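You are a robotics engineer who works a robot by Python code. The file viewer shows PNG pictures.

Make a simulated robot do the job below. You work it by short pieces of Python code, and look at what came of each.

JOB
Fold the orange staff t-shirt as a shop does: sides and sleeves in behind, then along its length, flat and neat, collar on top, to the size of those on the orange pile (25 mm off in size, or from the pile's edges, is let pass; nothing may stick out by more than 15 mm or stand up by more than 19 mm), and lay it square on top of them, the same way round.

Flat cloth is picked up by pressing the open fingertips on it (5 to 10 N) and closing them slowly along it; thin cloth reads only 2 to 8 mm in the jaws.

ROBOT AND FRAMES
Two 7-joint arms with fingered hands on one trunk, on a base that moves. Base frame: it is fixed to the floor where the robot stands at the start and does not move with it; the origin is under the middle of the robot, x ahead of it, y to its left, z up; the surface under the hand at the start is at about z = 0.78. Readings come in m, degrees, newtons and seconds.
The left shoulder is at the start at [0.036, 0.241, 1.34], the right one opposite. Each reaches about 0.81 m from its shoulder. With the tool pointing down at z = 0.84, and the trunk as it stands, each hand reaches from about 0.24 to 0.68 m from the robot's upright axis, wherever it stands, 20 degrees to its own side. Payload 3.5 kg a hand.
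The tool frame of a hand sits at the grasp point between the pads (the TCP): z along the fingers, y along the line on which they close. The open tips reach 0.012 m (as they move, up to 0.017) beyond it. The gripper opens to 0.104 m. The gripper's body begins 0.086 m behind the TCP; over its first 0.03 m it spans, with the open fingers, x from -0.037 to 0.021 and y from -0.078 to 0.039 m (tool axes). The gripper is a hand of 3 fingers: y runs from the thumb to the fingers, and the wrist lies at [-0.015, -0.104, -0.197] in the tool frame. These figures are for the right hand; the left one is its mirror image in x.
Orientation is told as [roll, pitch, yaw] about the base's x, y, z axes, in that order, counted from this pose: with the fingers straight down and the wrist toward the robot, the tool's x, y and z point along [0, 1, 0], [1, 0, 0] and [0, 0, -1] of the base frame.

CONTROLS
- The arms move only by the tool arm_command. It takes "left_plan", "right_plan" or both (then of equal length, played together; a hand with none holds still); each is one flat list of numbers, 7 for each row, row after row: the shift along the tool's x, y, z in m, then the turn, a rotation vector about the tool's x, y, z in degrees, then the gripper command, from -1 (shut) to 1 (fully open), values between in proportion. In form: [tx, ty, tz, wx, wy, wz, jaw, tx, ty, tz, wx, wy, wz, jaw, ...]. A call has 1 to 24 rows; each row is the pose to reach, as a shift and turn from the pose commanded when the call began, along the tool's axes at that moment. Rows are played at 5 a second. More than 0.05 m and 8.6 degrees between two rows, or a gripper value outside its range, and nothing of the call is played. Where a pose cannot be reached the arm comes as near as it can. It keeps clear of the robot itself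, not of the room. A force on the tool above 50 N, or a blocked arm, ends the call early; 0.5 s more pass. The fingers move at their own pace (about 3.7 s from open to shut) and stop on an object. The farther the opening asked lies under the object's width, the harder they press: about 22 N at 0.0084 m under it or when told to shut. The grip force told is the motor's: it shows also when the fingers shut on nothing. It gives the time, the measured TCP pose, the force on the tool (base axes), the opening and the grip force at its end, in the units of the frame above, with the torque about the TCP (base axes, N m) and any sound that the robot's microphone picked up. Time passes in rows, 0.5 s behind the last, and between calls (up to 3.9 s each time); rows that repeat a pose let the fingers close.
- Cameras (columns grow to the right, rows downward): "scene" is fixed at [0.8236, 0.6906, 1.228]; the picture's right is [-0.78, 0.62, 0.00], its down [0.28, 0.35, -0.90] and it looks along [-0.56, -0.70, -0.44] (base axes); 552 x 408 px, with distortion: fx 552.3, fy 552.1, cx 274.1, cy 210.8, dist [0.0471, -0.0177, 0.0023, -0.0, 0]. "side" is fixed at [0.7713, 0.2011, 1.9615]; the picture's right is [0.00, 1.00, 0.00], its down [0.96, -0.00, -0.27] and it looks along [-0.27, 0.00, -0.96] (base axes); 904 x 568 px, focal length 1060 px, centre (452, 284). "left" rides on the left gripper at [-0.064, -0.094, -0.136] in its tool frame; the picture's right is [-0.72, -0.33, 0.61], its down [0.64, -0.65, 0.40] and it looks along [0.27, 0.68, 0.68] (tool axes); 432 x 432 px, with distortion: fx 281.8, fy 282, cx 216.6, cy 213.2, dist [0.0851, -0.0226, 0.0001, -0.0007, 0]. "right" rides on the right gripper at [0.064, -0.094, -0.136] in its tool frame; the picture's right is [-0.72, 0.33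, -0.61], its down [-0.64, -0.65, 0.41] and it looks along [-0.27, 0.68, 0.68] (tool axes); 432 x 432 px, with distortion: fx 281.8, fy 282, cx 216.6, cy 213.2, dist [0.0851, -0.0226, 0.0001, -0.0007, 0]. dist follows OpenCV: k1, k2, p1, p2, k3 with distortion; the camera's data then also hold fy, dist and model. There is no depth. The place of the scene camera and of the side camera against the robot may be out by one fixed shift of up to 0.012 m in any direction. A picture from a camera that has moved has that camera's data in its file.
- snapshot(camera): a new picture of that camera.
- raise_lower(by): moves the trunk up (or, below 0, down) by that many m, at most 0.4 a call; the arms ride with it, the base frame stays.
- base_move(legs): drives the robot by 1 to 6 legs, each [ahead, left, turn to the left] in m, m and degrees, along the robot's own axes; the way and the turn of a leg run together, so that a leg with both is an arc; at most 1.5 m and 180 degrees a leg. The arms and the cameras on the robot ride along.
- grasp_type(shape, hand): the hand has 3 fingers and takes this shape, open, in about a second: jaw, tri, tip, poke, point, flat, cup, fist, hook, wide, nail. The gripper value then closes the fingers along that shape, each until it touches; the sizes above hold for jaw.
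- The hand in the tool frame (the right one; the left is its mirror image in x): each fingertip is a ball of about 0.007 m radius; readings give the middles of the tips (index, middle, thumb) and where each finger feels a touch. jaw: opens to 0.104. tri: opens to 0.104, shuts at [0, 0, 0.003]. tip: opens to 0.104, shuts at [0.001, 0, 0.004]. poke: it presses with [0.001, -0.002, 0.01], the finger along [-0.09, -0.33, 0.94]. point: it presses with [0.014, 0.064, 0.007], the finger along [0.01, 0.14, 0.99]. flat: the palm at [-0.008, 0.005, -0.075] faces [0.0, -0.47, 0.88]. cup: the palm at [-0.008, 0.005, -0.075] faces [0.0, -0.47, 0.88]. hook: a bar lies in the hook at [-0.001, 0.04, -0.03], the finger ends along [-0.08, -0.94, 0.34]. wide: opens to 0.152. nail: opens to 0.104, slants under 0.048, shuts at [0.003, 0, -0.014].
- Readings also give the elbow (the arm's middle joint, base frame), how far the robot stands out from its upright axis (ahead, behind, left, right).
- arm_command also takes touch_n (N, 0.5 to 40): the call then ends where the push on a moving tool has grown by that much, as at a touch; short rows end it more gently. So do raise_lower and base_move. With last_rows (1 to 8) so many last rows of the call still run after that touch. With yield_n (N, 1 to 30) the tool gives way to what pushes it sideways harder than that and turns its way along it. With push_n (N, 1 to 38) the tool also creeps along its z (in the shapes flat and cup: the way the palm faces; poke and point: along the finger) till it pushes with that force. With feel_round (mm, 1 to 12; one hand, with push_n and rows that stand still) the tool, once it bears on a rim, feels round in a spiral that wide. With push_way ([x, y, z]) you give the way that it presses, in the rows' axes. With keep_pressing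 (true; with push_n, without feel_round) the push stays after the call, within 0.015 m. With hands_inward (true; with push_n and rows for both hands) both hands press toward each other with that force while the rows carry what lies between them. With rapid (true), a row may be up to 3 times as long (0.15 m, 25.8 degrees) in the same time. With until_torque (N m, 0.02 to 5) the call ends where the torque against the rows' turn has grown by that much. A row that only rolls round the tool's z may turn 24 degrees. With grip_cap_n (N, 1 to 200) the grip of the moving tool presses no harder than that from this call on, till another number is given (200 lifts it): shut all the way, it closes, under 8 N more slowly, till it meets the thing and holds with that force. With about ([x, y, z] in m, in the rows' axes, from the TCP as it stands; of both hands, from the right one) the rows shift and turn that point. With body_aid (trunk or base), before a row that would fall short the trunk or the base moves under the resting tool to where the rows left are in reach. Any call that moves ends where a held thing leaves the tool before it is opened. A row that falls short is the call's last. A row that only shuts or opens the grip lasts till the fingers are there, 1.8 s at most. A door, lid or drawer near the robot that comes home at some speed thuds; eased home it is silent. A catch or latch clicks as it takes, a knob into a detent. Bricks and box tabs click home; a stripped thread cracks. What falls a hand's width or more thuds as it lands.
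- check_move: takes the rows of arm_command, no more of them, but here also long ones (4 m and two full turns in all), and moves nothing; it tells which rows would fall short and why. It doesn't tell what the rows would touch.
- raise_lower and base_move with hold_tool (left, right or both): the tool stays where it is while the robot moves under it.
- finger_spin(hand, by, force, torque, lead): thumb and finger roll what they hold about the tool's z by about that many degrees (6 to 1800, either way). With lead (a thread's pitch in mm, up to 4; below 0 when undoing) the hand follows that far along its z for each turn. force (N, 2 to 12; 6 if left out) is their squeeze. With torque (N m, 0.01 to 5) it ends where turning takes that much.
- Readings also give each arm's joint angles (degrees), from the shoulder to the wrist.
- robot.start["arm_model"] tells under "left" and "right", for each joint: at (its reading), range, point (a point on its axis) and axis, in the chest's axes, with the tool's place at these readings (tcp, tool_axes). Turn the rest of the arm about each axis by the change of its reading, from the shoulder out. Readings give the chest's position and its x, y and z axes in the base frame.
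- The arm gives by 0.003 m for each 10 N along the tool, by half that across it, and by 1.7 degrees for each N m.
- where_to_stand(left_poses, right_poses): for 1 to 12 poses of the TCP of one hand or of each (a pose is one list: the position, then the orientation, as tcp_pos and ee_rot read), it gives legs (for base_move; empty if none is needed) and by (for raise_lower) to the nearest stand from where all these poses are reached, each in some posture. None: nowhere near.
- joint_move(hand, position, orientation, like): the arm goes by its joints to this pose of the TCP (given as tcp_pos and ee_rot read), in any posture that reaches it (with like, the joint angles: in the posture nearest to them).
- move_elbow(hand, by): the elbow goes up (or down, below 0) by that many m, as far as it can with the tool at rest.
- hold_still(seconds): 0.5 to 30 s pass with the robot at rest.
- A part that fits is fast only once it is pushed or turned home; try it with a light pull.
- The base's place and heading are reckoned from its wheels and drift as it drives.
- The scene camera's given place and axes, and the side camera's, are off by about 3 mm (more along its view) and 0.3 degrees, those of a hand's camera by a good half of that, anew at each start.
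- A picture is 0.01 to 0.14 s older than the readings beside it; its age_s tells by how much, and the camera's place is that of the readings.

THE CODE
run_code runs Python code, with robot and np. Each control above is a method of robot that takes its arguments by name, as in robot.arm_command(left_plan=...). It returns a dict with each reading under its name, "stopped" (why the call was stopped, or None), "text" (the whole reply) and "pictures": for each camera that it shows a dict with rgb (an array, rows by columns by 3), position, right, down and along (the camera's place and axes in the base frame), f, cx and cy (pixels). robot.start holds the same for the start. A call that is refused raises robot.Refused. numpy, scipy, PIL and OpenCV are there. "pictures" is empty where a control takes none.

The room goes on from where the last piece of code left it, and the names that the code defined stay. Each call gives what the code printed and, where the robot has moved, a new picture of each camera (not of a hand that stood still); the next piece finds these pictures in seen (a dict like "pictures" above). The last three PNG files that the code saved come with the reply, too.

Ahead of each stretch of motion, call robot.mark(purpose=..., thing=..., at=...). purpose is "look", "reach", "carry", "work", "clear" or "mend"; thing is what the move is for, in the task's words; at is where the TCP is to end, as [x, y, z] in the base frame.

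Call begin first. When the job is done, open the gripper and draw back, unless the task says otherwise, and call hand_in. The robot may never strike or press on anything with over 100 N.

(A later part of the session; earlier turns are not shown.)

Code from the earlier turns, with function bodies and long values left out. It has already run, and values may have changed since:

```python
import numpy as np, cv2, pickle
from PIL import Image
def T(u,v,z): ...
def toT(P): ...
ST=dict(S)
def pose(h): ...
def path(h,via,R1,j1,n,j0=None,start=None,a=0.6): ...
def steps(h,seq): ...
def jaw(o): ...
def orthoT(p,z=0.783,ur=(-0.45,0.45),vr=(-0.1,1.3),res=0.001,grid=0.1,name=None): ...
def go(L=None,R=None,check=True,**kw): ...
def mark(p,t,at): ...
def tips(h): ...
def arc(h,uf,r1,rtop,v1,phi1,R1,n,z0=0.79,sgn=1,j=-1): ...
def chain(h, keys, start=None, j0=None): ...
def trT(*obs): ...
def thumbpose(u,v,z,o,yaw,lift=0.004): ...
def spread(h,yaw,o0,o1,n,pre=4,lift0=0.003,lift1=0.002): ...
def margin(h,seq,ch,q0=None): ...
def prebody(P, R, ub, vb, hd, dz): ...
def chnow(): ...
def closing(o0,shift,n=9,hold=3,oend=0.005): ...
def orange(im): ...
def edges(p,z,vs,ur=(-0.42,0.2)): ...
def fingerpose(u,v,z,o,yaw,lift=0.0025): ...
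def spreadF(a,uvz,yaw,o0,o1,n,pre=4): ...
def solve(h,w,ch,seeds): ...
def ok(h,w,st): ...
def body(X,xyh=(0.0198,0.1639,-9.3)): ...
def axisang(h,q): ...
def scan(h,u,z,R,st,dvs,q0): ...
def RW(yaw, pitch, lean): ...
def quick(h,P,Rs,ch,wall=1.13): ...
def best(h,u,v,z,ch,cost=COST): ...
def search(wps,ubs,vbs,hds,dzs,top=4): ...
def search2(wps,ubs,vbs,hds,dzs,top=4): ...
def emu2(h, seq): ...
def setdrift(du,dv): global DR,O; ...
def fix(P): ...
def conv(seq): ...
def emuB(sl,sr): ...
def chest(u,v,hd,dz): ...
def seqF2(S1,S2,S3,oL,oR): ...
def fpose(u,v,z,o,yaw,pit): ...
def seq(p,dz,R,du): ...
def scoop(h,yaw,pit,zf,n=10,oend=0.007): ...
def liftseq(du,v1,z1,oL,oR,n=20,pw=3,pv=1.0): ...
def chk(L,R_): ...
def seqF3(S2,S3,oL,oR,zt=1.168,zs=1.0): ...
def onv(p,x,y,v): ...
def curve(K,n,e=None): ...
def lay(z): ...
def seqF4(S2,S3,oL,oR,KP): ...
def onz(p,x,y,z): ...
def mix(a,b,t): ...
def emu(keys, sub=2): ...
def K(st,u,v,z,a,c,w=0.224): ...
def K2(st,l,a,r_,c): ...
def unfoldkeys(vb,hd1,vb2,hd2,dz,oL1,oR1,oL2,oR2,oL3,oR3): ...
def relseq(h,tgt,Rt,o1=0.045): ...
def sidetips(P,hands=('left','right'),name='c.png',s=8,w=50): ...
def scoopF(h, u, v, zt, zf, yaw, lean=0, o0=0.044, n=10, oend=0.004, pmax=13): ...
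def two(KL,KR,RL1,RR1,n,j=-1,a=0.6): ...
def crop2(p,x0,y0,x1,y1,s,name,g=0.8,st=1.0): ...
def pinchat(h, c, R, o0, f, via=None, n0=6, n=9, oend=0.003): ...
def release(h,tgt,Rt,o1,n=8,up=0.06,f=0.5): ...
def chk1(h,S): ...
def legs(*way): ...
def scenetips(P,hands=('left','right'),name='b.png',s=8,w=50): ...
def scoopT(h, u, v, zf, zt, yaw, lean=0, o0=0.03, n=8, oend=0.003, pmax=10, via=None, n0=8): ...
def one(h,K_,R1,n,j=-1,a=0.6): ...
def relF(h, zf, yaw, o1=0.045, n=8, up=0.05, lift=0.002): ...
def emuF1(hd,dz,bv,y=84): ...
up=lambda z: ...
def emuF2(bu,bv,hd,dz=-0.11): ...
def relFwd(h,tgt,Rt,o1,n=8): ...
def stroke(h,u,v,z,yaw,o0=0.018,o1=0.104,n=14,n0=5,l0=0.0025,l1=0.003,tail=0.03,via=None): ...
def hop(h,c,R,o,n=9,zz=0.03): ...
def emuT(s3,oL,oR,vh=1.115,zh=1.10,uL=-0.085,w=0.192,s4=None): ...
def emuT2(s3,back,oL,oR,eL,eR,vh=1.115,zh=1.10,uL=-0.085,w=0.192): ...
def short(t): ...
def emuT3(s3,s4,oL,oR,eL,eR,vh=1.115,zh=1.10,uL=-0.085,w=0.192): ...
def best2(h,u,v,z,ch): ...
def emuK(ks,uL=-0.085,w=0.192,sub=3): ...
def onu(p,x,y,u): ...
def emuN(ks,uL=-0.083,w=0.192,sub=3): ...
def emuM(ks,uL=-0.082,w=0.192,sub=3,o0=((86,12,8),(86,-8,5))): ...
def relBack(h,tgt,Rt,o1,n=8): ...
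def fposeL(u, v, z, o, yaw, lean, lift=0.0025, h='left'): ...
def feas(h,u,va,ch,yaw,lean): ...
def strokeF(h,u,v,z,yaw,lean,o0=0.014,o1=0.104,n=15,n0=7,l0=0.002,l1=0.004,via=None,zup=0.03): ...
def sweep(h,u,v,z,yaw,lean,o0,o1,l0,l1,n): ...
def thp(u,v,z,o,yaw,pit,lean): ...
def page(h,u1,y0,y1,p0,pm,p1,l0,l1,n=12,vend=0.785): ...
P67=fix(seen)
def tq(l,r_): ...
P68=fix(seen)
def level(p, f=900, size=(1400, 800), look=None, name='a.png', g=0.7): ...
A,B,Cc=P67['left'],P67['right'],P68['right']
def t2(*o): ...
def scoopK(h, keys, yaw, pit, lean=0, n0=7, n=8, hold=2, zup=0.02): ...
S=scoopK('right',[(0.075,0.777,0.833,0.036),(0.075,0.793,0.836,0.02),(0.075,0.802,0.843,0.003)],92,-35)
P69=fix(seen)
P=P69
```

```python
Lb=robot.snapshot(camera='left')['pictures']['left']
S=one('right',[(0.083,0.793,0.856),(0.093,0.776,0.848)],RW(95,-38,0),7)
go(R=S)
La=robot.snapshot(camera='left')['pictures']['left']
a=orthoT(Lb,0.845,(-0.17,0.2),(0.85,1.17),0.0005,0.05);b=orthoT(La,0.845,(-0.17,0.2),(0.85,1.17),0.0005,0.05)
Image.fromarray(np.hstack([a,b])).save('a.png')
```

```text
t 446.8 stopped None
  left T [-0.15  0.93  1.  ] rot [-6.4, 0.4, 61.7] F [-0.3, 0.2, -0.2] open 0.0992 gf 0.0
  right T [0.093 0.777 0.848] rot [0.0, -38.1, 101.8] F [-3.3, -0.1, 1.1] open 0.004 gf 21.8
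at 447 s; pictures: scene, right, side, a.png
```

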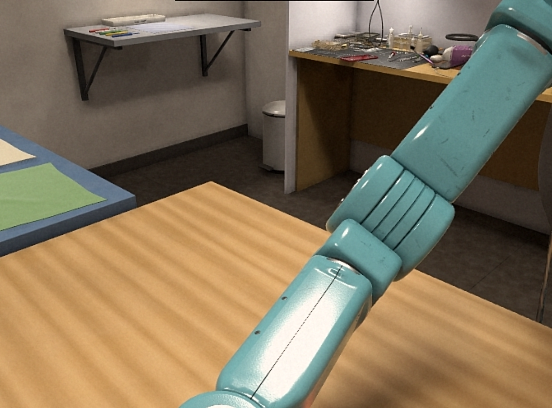

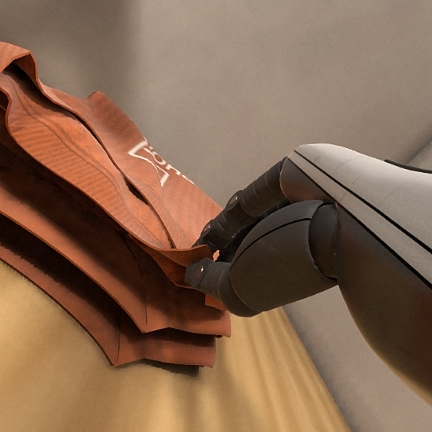

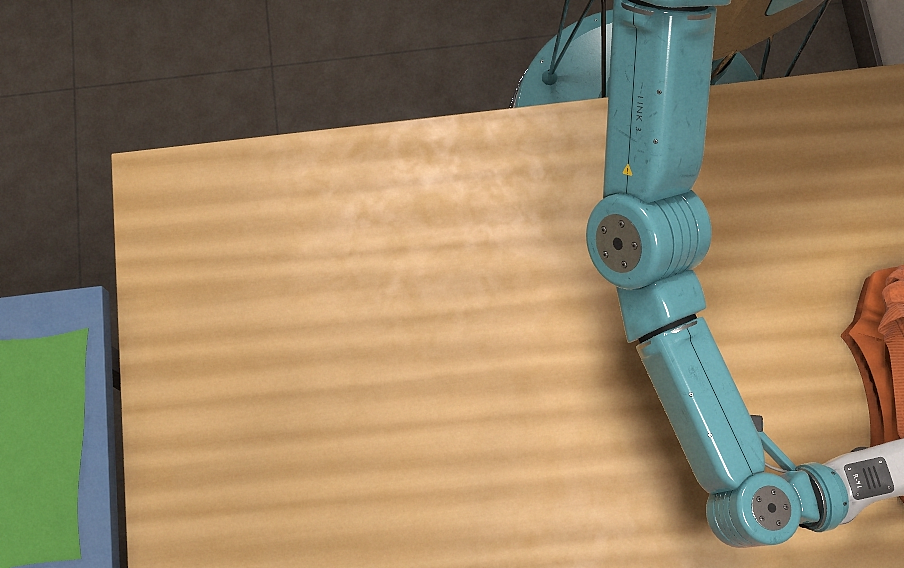

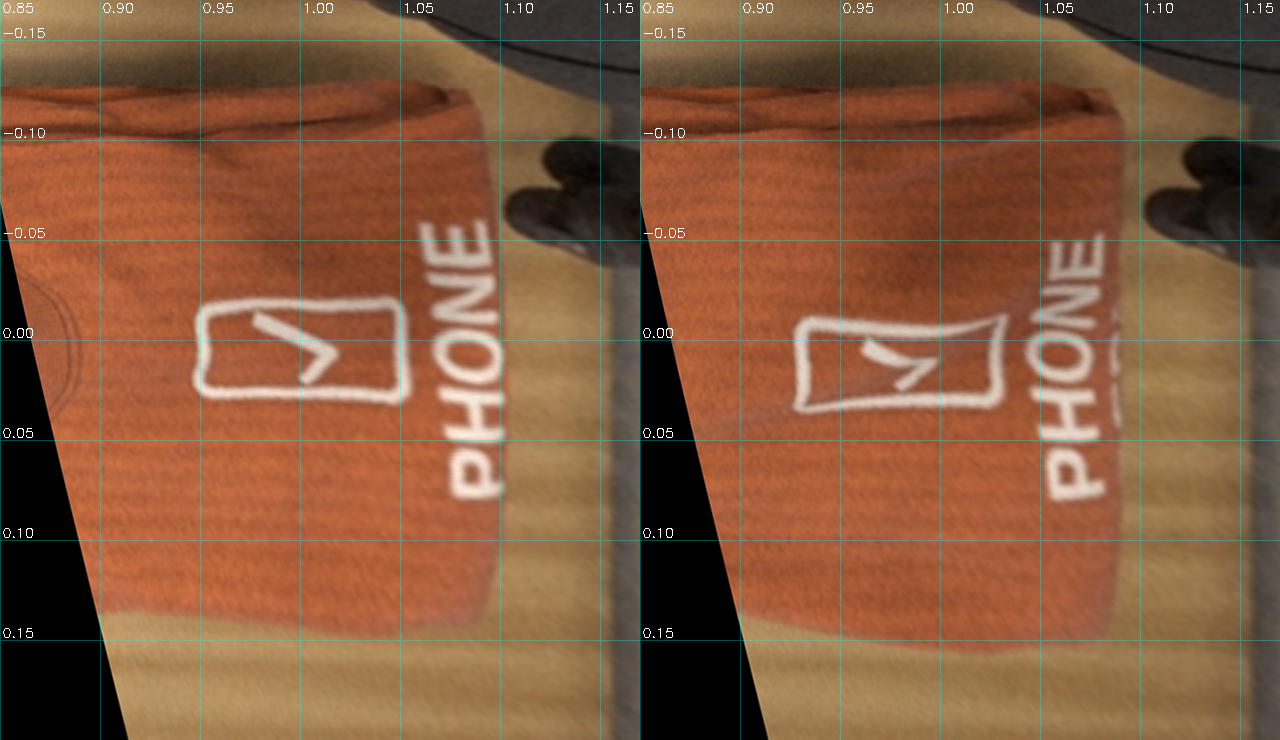

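```python
P70=fix(seen)
def fip(u,v,z,o,yaw,pit,lean=0):
    R=RW(yaw,pit,lean);return T(u,v,z)-R@np.array([0,(o+0.015)/2,0.004]),R,jaw(o)
tp=tips('right');F=toT((tp[0]+tp[1])/2);p,R=pose('right');F0=toT(p+R@np.array([0,0.0095,0.004]));print(F,F0)
S=[fip(F0[0],F0[1]-0.001*k,F0[2]+dz,o,95,pit) for k,(dz,o,pit) in enumerate(((-0.003,0.010,-33),(-0.006,0.016,-27),(-0.008,0.022,-21),(-0.008,0.028,-17),(-0.007,0.034,-15)))]
print([toT(q+Q@np.array([0,-((j+1)*0.052+0.015)/2,0.003])).round(3) for q,Q,j in S])
tr=T(-0.045,0.75,0.905)
q,Q,j=S[-1]
S+=path('right',[q+up(0.07)+T(0,-0.02,0)-T(0,0,0),tr+up(0.02),tr],RW(76,-30,0),jaw(0.036),11,j0=jaw(0.036),start=(q,Q))
print(steps('right',S),chk1('right',S))
mark('reach','near collar corner of the orange staff t-shirt',T(-0.05,0.80,0.87))
go(R=S)
```

```text
[0.095 0.784 0.85 ] [0.092 0.787 0.85 ]
[array([0.094, 0.765, 0.834]), array([0.094, 0.758, 0.831]), array([0.095, 0.75 , 0.83 ]), array([0.096, 0.742, 0.831]), array([0.096, 0.735, 0.831])]
(np.float64(0.026), np.float64(6.0)) every row is in reach
t 450.9 stopped None
  left T [-0.15  0.93  1.  ] rot [-6.4, 0.4, 61.8] F [-0.1, 0.4, -0.4] open 0.0992 gf 0.1
  right T [-0.045  0.749  0.905] rot [0.1, -29.9, 83.5] F [-1.2, -0.6, 0.8] open 0.0347 gf 0.0
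at 451 s; pictures: scene, right, side
```

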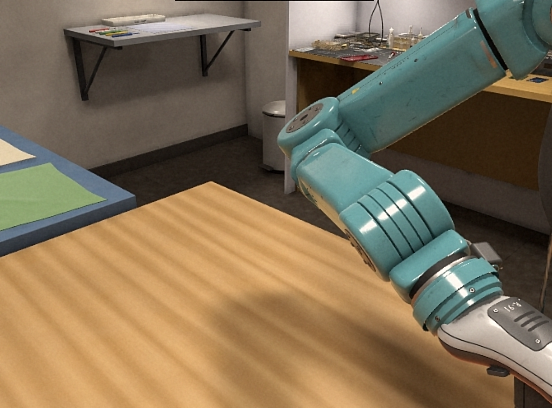

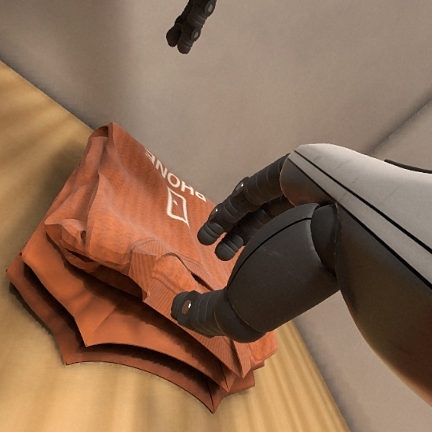

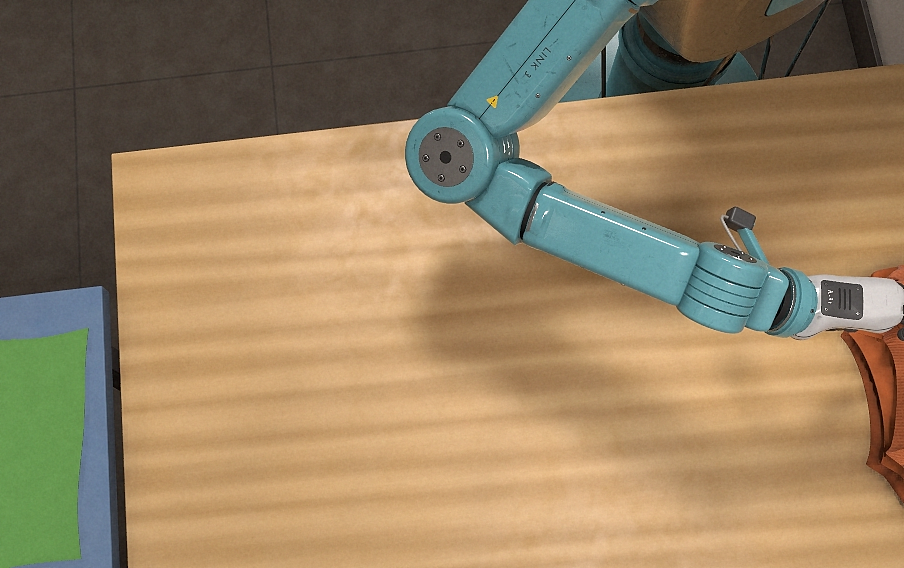

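```python
P71=fix(seen);P=P71
LV=level(P['right'],1400,(1500,1000),(-0.02,0.82,0.84),'a.png',g=0.6)
LV0=level(P70['right'],1100,(1500,900),(0.03,0.80,0.84),'b.png',g=0.55)
crop2(P70['side'],834,250,904,450,6,'c.png')
```

```text
at 451 s; pictures: a.png, b.png, c.png
```

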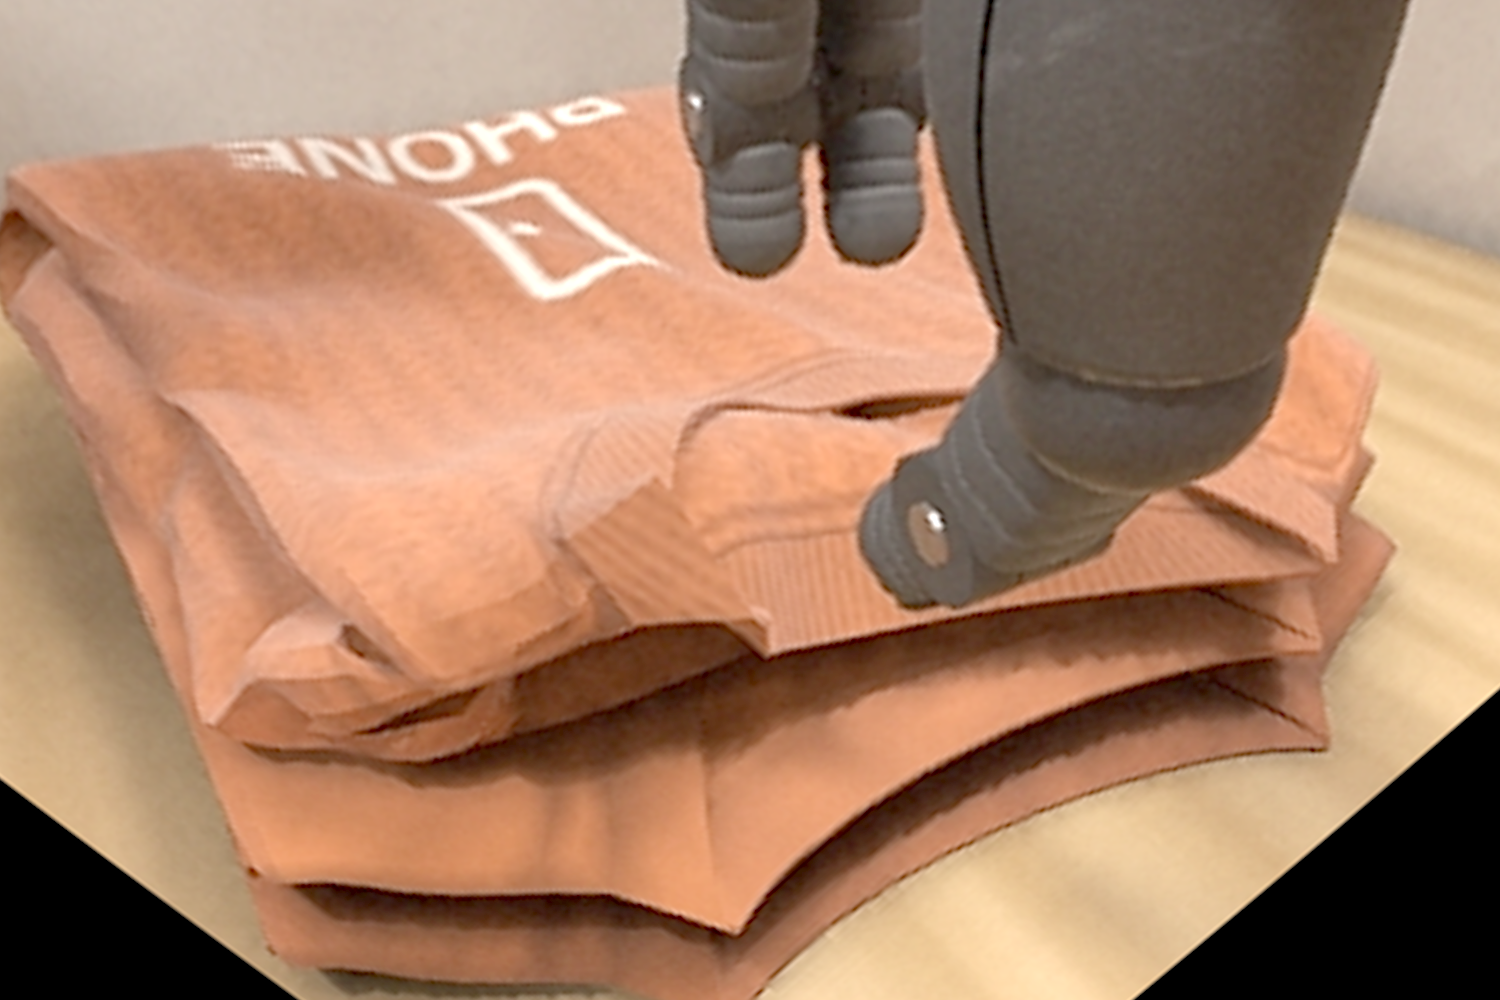

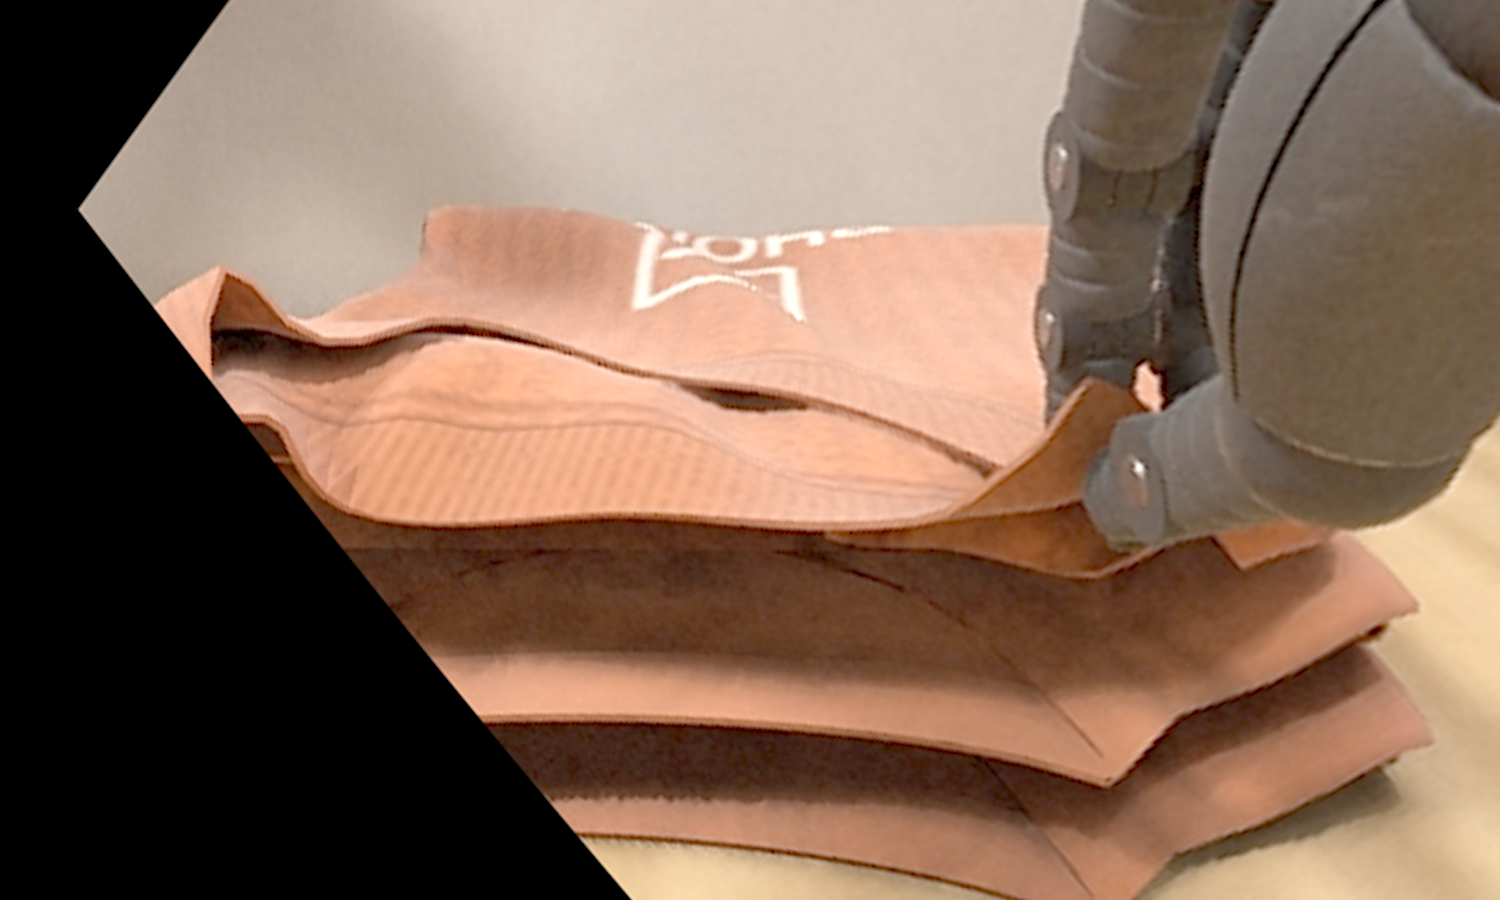

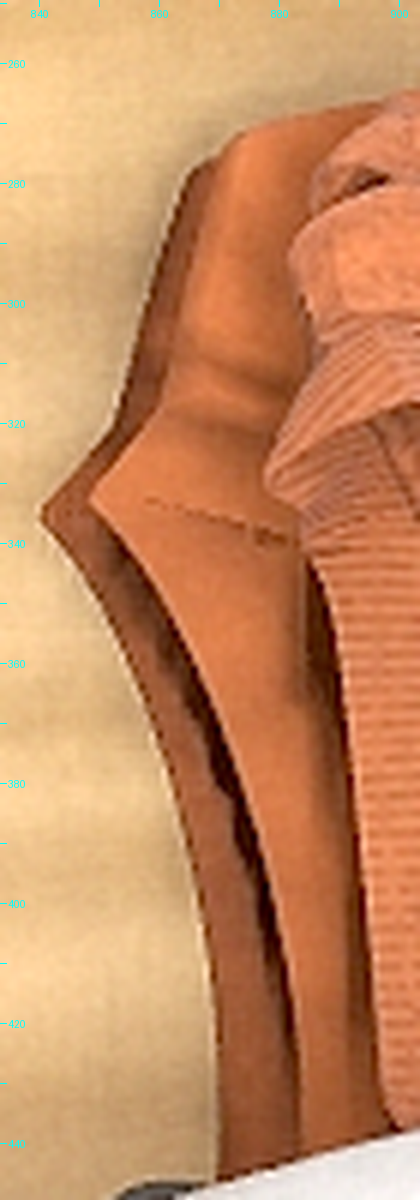

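```python
Sd=P70['side']
print('tip',t2((Sd,877.5,329),(LV,745,622)))
print('back corner',t2((Sd,884,340),(LV,769,656)))
print('rib base',t2((Sd,886,308),(LV,632,628)))
print('rib top',t2((Sd,898,317),(LV,655,478)),t2((LV0,220,268),(LV,655,478)))
print('shoulder',t2((Sd,882,292),(LV,520,672)),t2((Sd,886,285),(LV,430,685)))
print('hem corner',t2((Sd,885,280),(LV,400,762)),t2((Sd,899,266),(LV,215,725)))
print('pile tip',t2((Sd,848.5,332),(LV,737,935)))
print('far tip',[onz(LV,1330,562,z) for z in (0.825,0.835,0.845)])
Lc=robot.snapshot(camera='left')['pictures']['left']
crop2(Lc,190,70,432,370,4,'a.png',g=0.65)
crop2(P71['side'],834,320,904,520,6,'b.png')
```

```text
tip (array([-0.05 ,  0.77 ,  0.851]), array([0.001, 0.001]))
back corner (array([-0.04 ,  0.781,  0.835]), array([0., 0.]))
rib base (array([-0.068,  0.78 ,  0.853]), array([0.003, 0.003]))
rib top (array([-0.057,  0.786,  0.871]), array([0.001, 0.001])) (array([-0.057,  0.787,  0.872]), array([0.001, 0.001]))
shoulder (array([-0.087,  0.781,  0.851]), array([0.003, 0.003])) (array([-0.096,  0.791,  0.845]), array([0.002, 0.002]))
hem corner (array([-0.103,  0.796,  0.83 ]), array([0.004, 0.004])) (array([-0.123,  0.821,  0.827]), array([0.001, 0.001]))
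pile tip (array([-0.059,  0.758,  0.8  ]), array([0., 0.]))
far tip [array([0.08 , 0.761, 0.825]), array([0.065, 0.751, 0.835]), array([0.051, 0.742, 0.845])]
at 451 s; pictures: a.png, b.png
```

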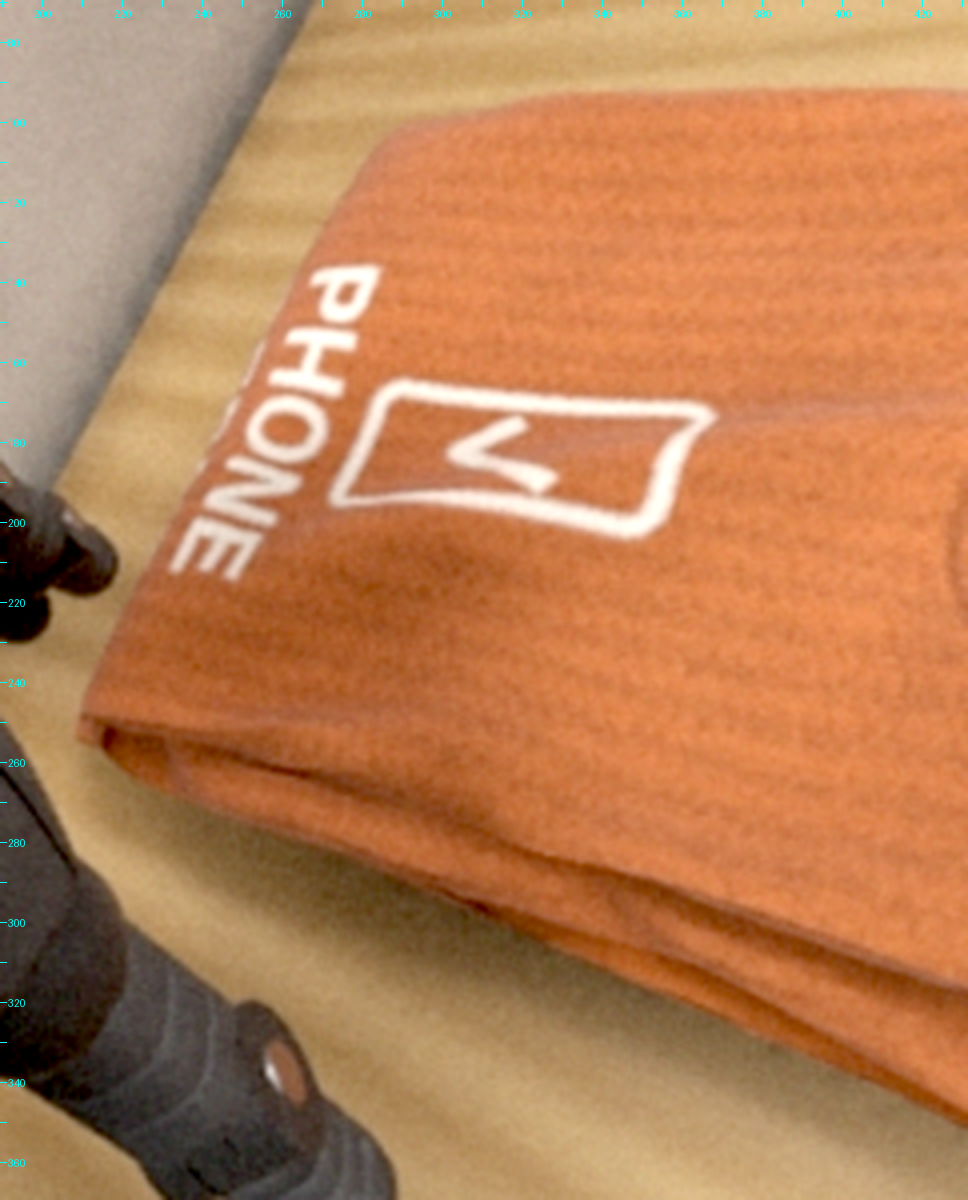

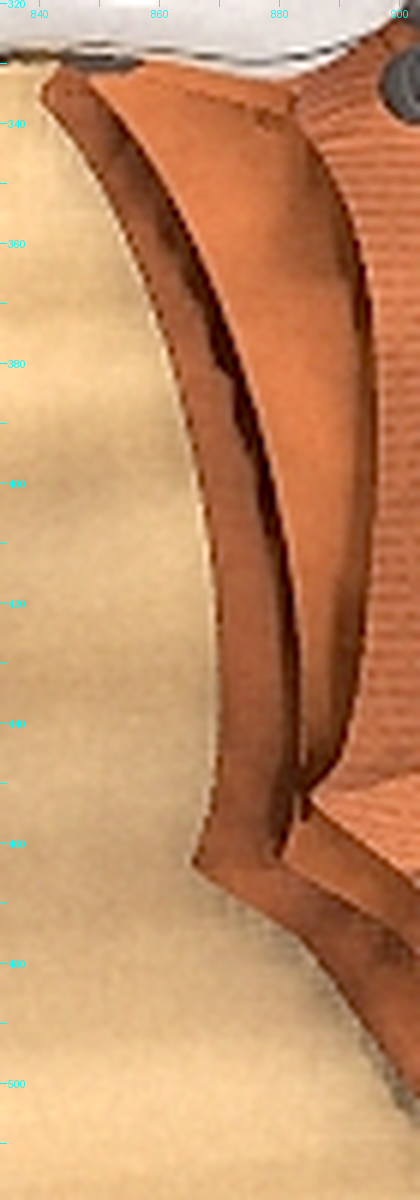

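```python
S=scoopK('right',[(-0.072,0.764,0.834,0.036),(-0.067,0.783,0.838,0.02),(-0.064,0.793,0.845,0.003)],76,-35,n0=6)
print(steps('right',S),chk1('right',S))
mark('work','draw out the near collar corner of the orange staff t-shirt',T(-0.076,0.78,0.845))
r=go(R=S);print([toT(t).round(4) for t in tips('right')])
Pm=robot.snapshot(camera='right')['pictures']['right']
LV=level(Pm,1300,(1500,900),(-0.05,0.81,0.84),'a.png',g=0.55)
```

```text
(np.float64(0.016), np.float64(1.1)) every row is in reach
t 454.6 stopped None
  left T [-0.15  0.93  1.  ] rot [-6.4, 0.4, 61.7] F [-0.1, 0.2, -0.1] open 0.0992 gf 0.1
  right T [-0.063  0.798  0.853] rot [-0.1, -34.8, 82.8] F [-0.9, -0.8, 1.4] open 0.0068 gf 21.9
[array([-0.066,  0.809,  0.855]), array([-0.049,  0.804,  0.856]), array([-0.065,  0.794,  0.849])]
at 455 s; pictures: scene, right, side, a.png
```

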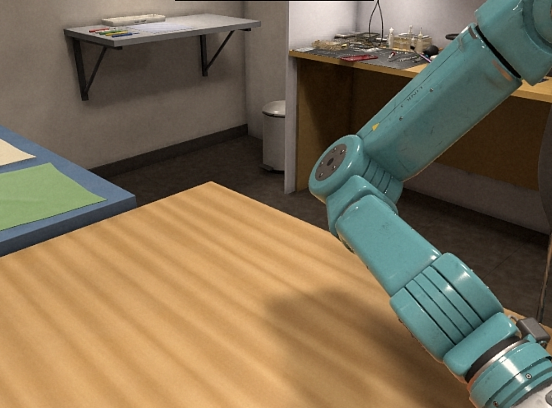

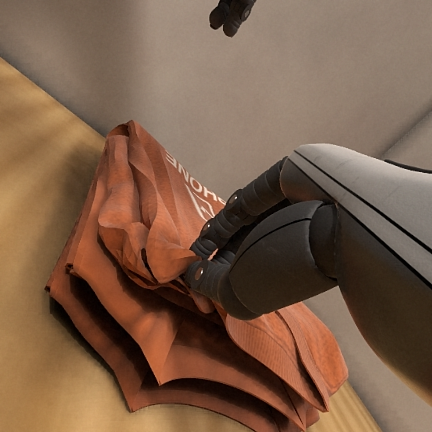

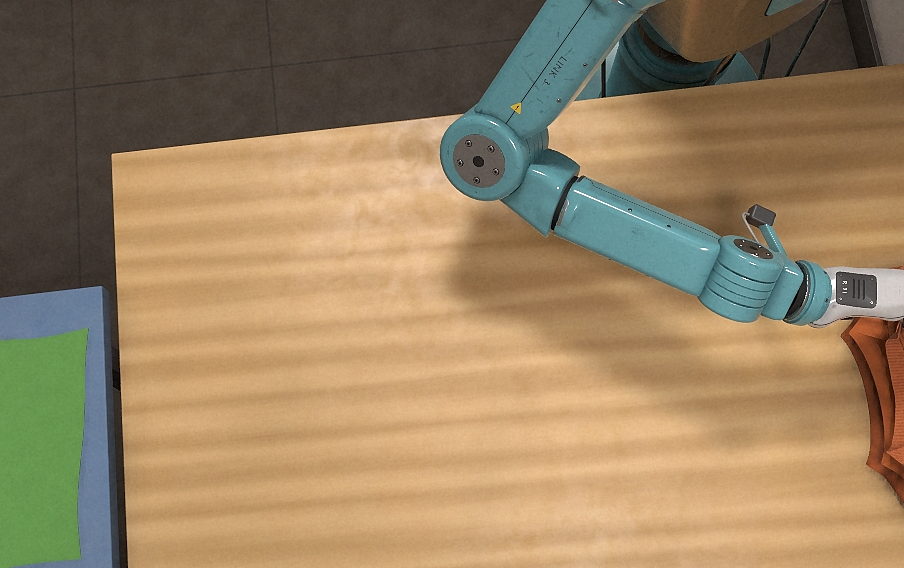

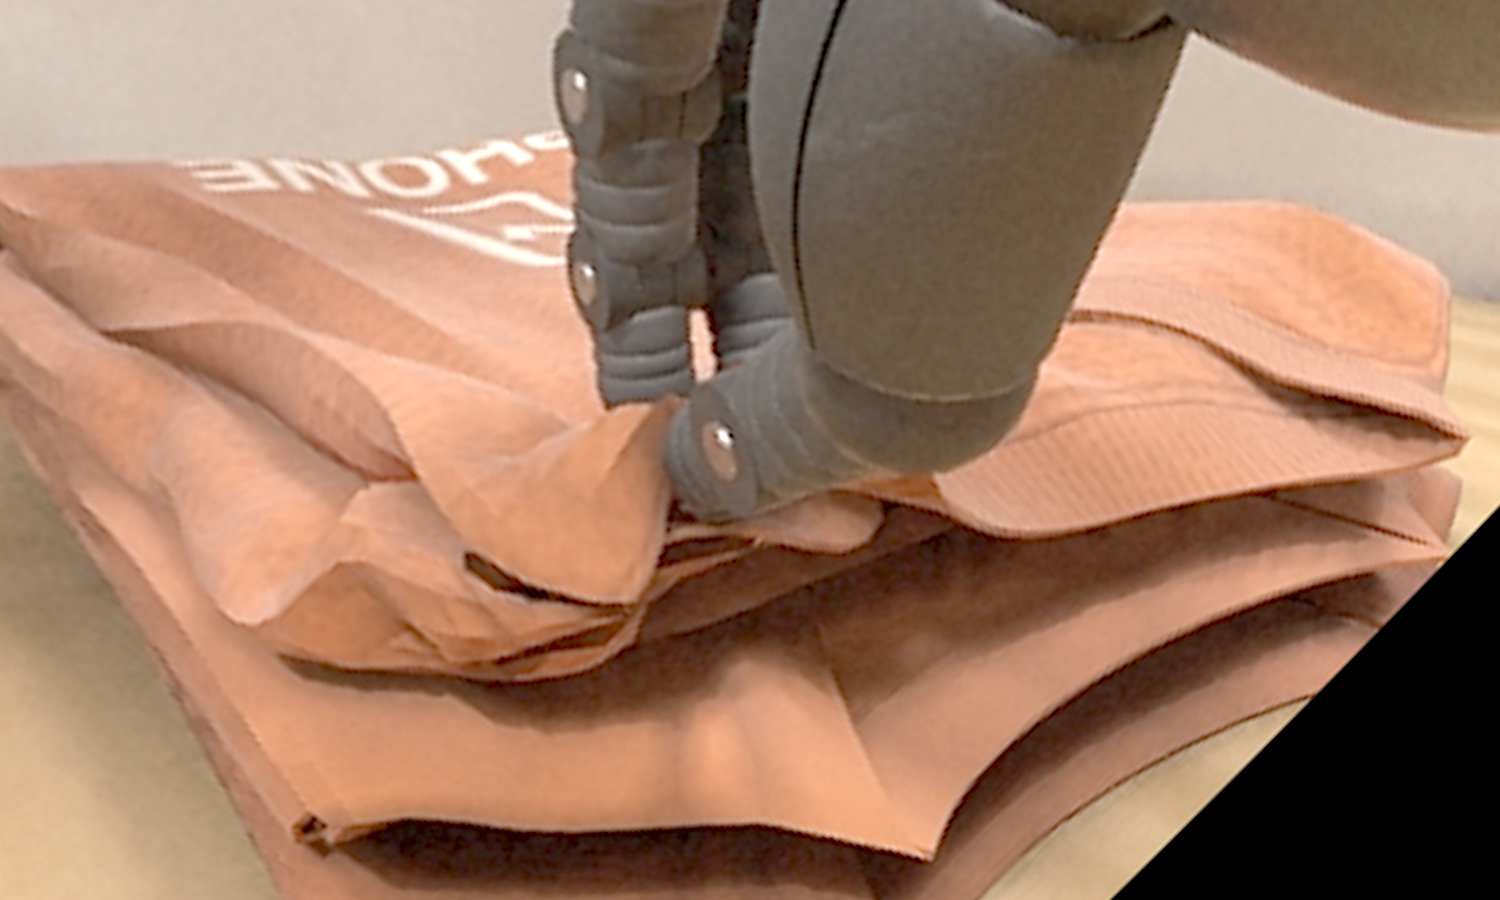

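```python
S=one('right',[(-0.072,0.789,0.855),(-0.081,0.779,0.848)],RW(76,-38,0),6)
q,Q,j=S[-1];F0=toT(q+Q@np.array([0,0.0095,0.004]))
S+=[fip(F0[0],F0[1]-0.001*k,F0[2]+dz,o,76,pit) for k,(dz,o,pit) in enumerate(((-0.003,0.010,-33),(-0.006,0.016,-27),(-0.008,0.022,-21),(-0.008,0.028,-17),(-0.007,0.034,-15)))]
tr=T(-0.06,0.755,0.94)
q,Q,j=S[-1]
S+=path('right',[q+up(0.05)+T(0,-0.02,0)-T(0,0,0),tr],RW(70,-15,0),jaw(0.036),8,j0=jaw(0.036),start=(q,Q))
print(steps('right',S),chk1('right',S))
go(R=S)
```

```text
(np.float64(0.017), np.float64(6.0)) every row is in reach
t 459.1 stopped None
  left T [-0.15  0.93  1.  ] rot [-6.4, 0.4, 61.7] F [0.0, 0.2, -0.6] open 0.0992 gf 0.3
  right T [-0.059  0.755  0.94 ] rot [0.1, -15.0, 76.9] F [-1.1, -0.3, -0.3] open 0.0338 gf 0.0
at 459 s; pictures: scene, right, side
```

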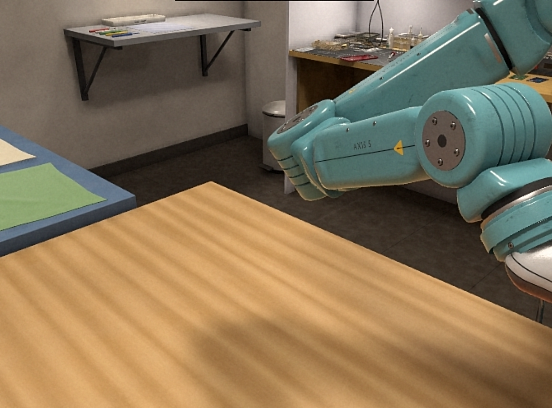

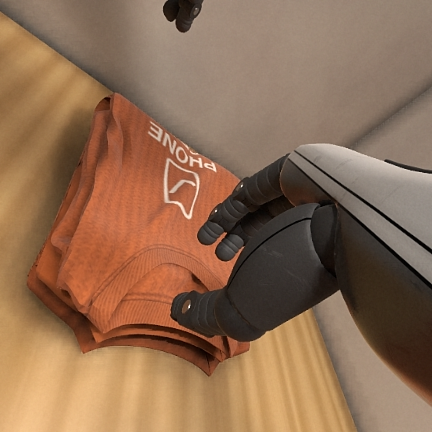

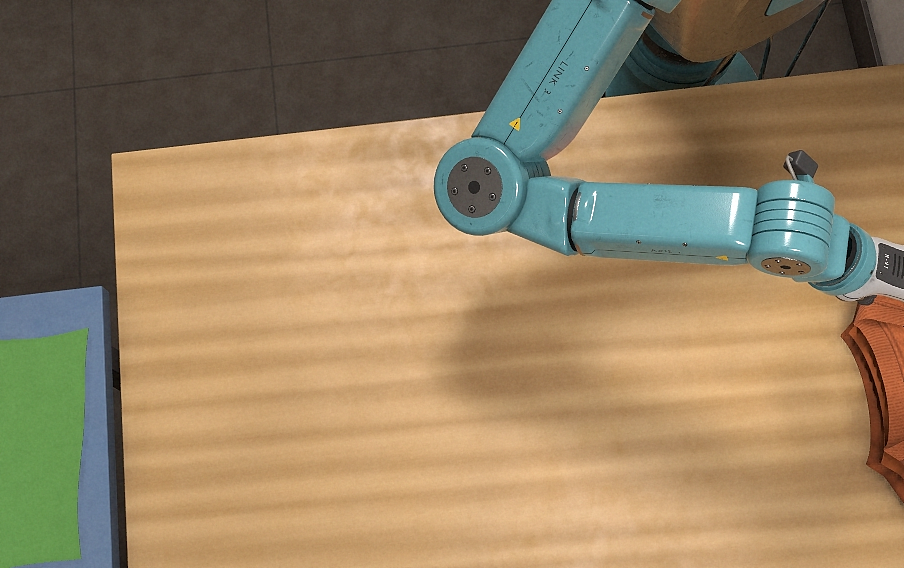

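```python
P72=fix(seen);P72['left']=robot.snapshot(camera='left')['pictures']['left'];P=P72
LV=level(P['right'],1500,(1500,1100),(-0.02,0.87,0.83),'a.png',g=0.65)
LV2=level(P['left'],1200,(1500,1000),(-0.02,0.98,0.83),'b.png',g=0.65)
a=orthoT(P['left'],0.84,(-0.17,0.2),(0.72,1.17),0.0006,0.05);b=orthoT(P['right'],0.84,(-0.17,0.2),(0.72,1.17),0.0006,0.05)
Image.fromarray(np.hstack([a,b])).save('c.png')
print(toT(P['left']['position']),toT(P['right']['position']))
```

```text
[-0.163  0.826  1.143] [-0.163  0.658  1.047]
at 459 s; pictures: a.png, b.png, c.png
```

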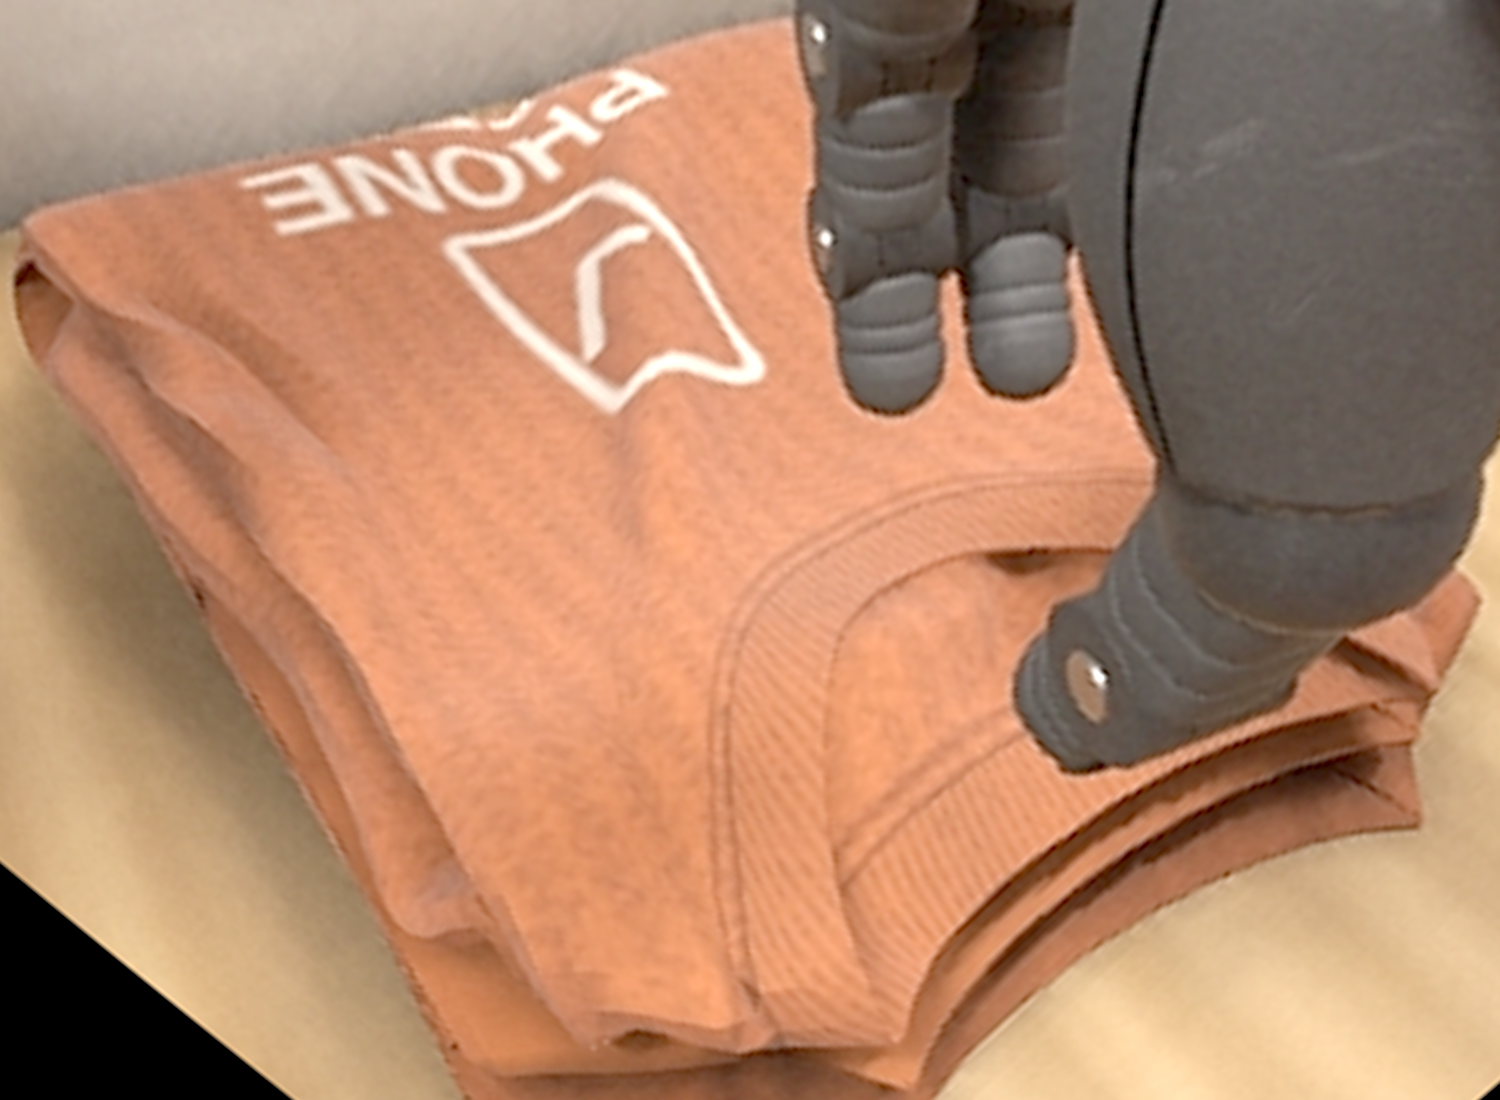

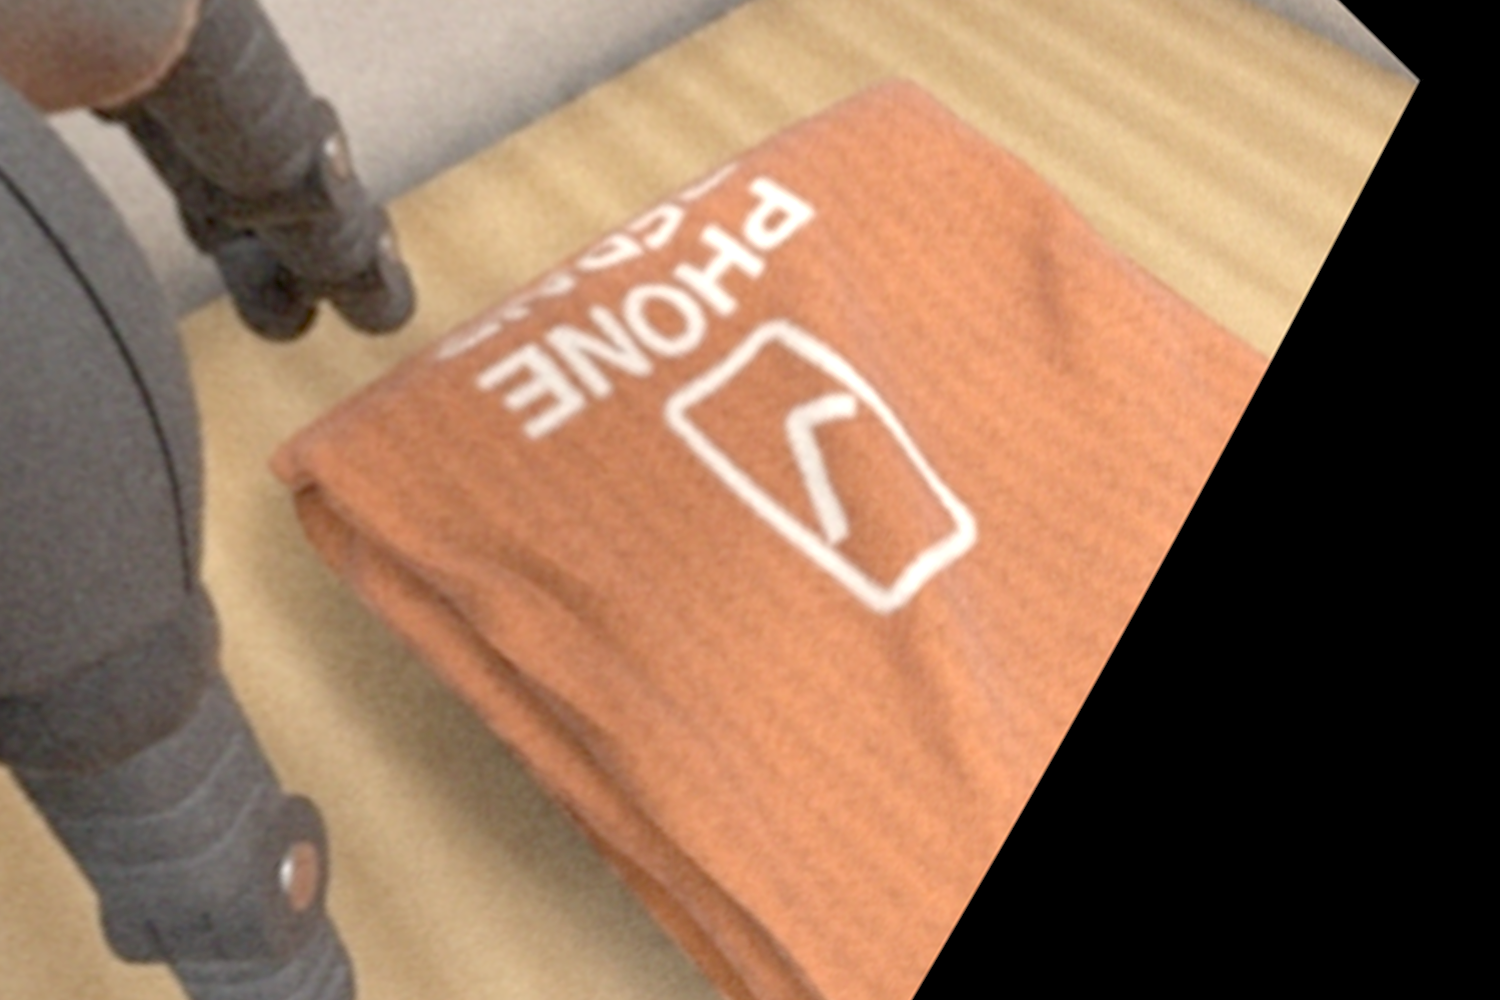

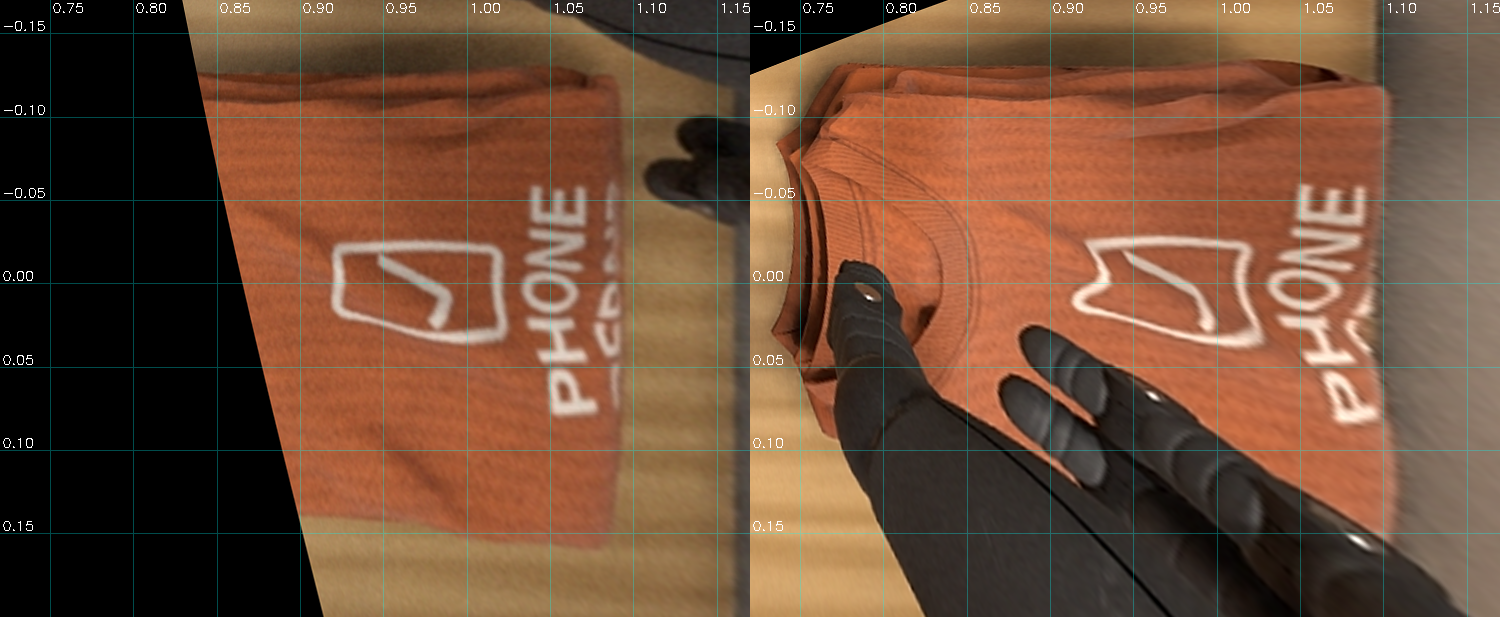

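```python
tl=T(-0.085,1.13,0.99)
L=path('left',[tl],RW(48,3,6),jaw(0.04),11,j0=jaw(0.099))
print(steps('left',L),chk1('left',L))
mark('look','folded end of the orange staff t-shirt on the pile',tl)
go(L=L);print(toT(ST['left_elbow']))
```

```text
(np.float64(0.026), np.float64(0.9)) every row is in reach
t 461.8 stopped None
  left T [-0.084  1.13   0.99 ] rot [-4.3, -1.1, 54.9] F [-0.4, 0.4, -0.2] open 0.0601 gf 2.7
  right T [-0.059  0.755  0.94 ] rot [0.2, -15.0, 76.9] F [-0.9, -0.4, 0.0] open 0.0338 gf 0.1
[-0.437  1.176  1.191]
at 462 s; pictures: scene, left, side
```

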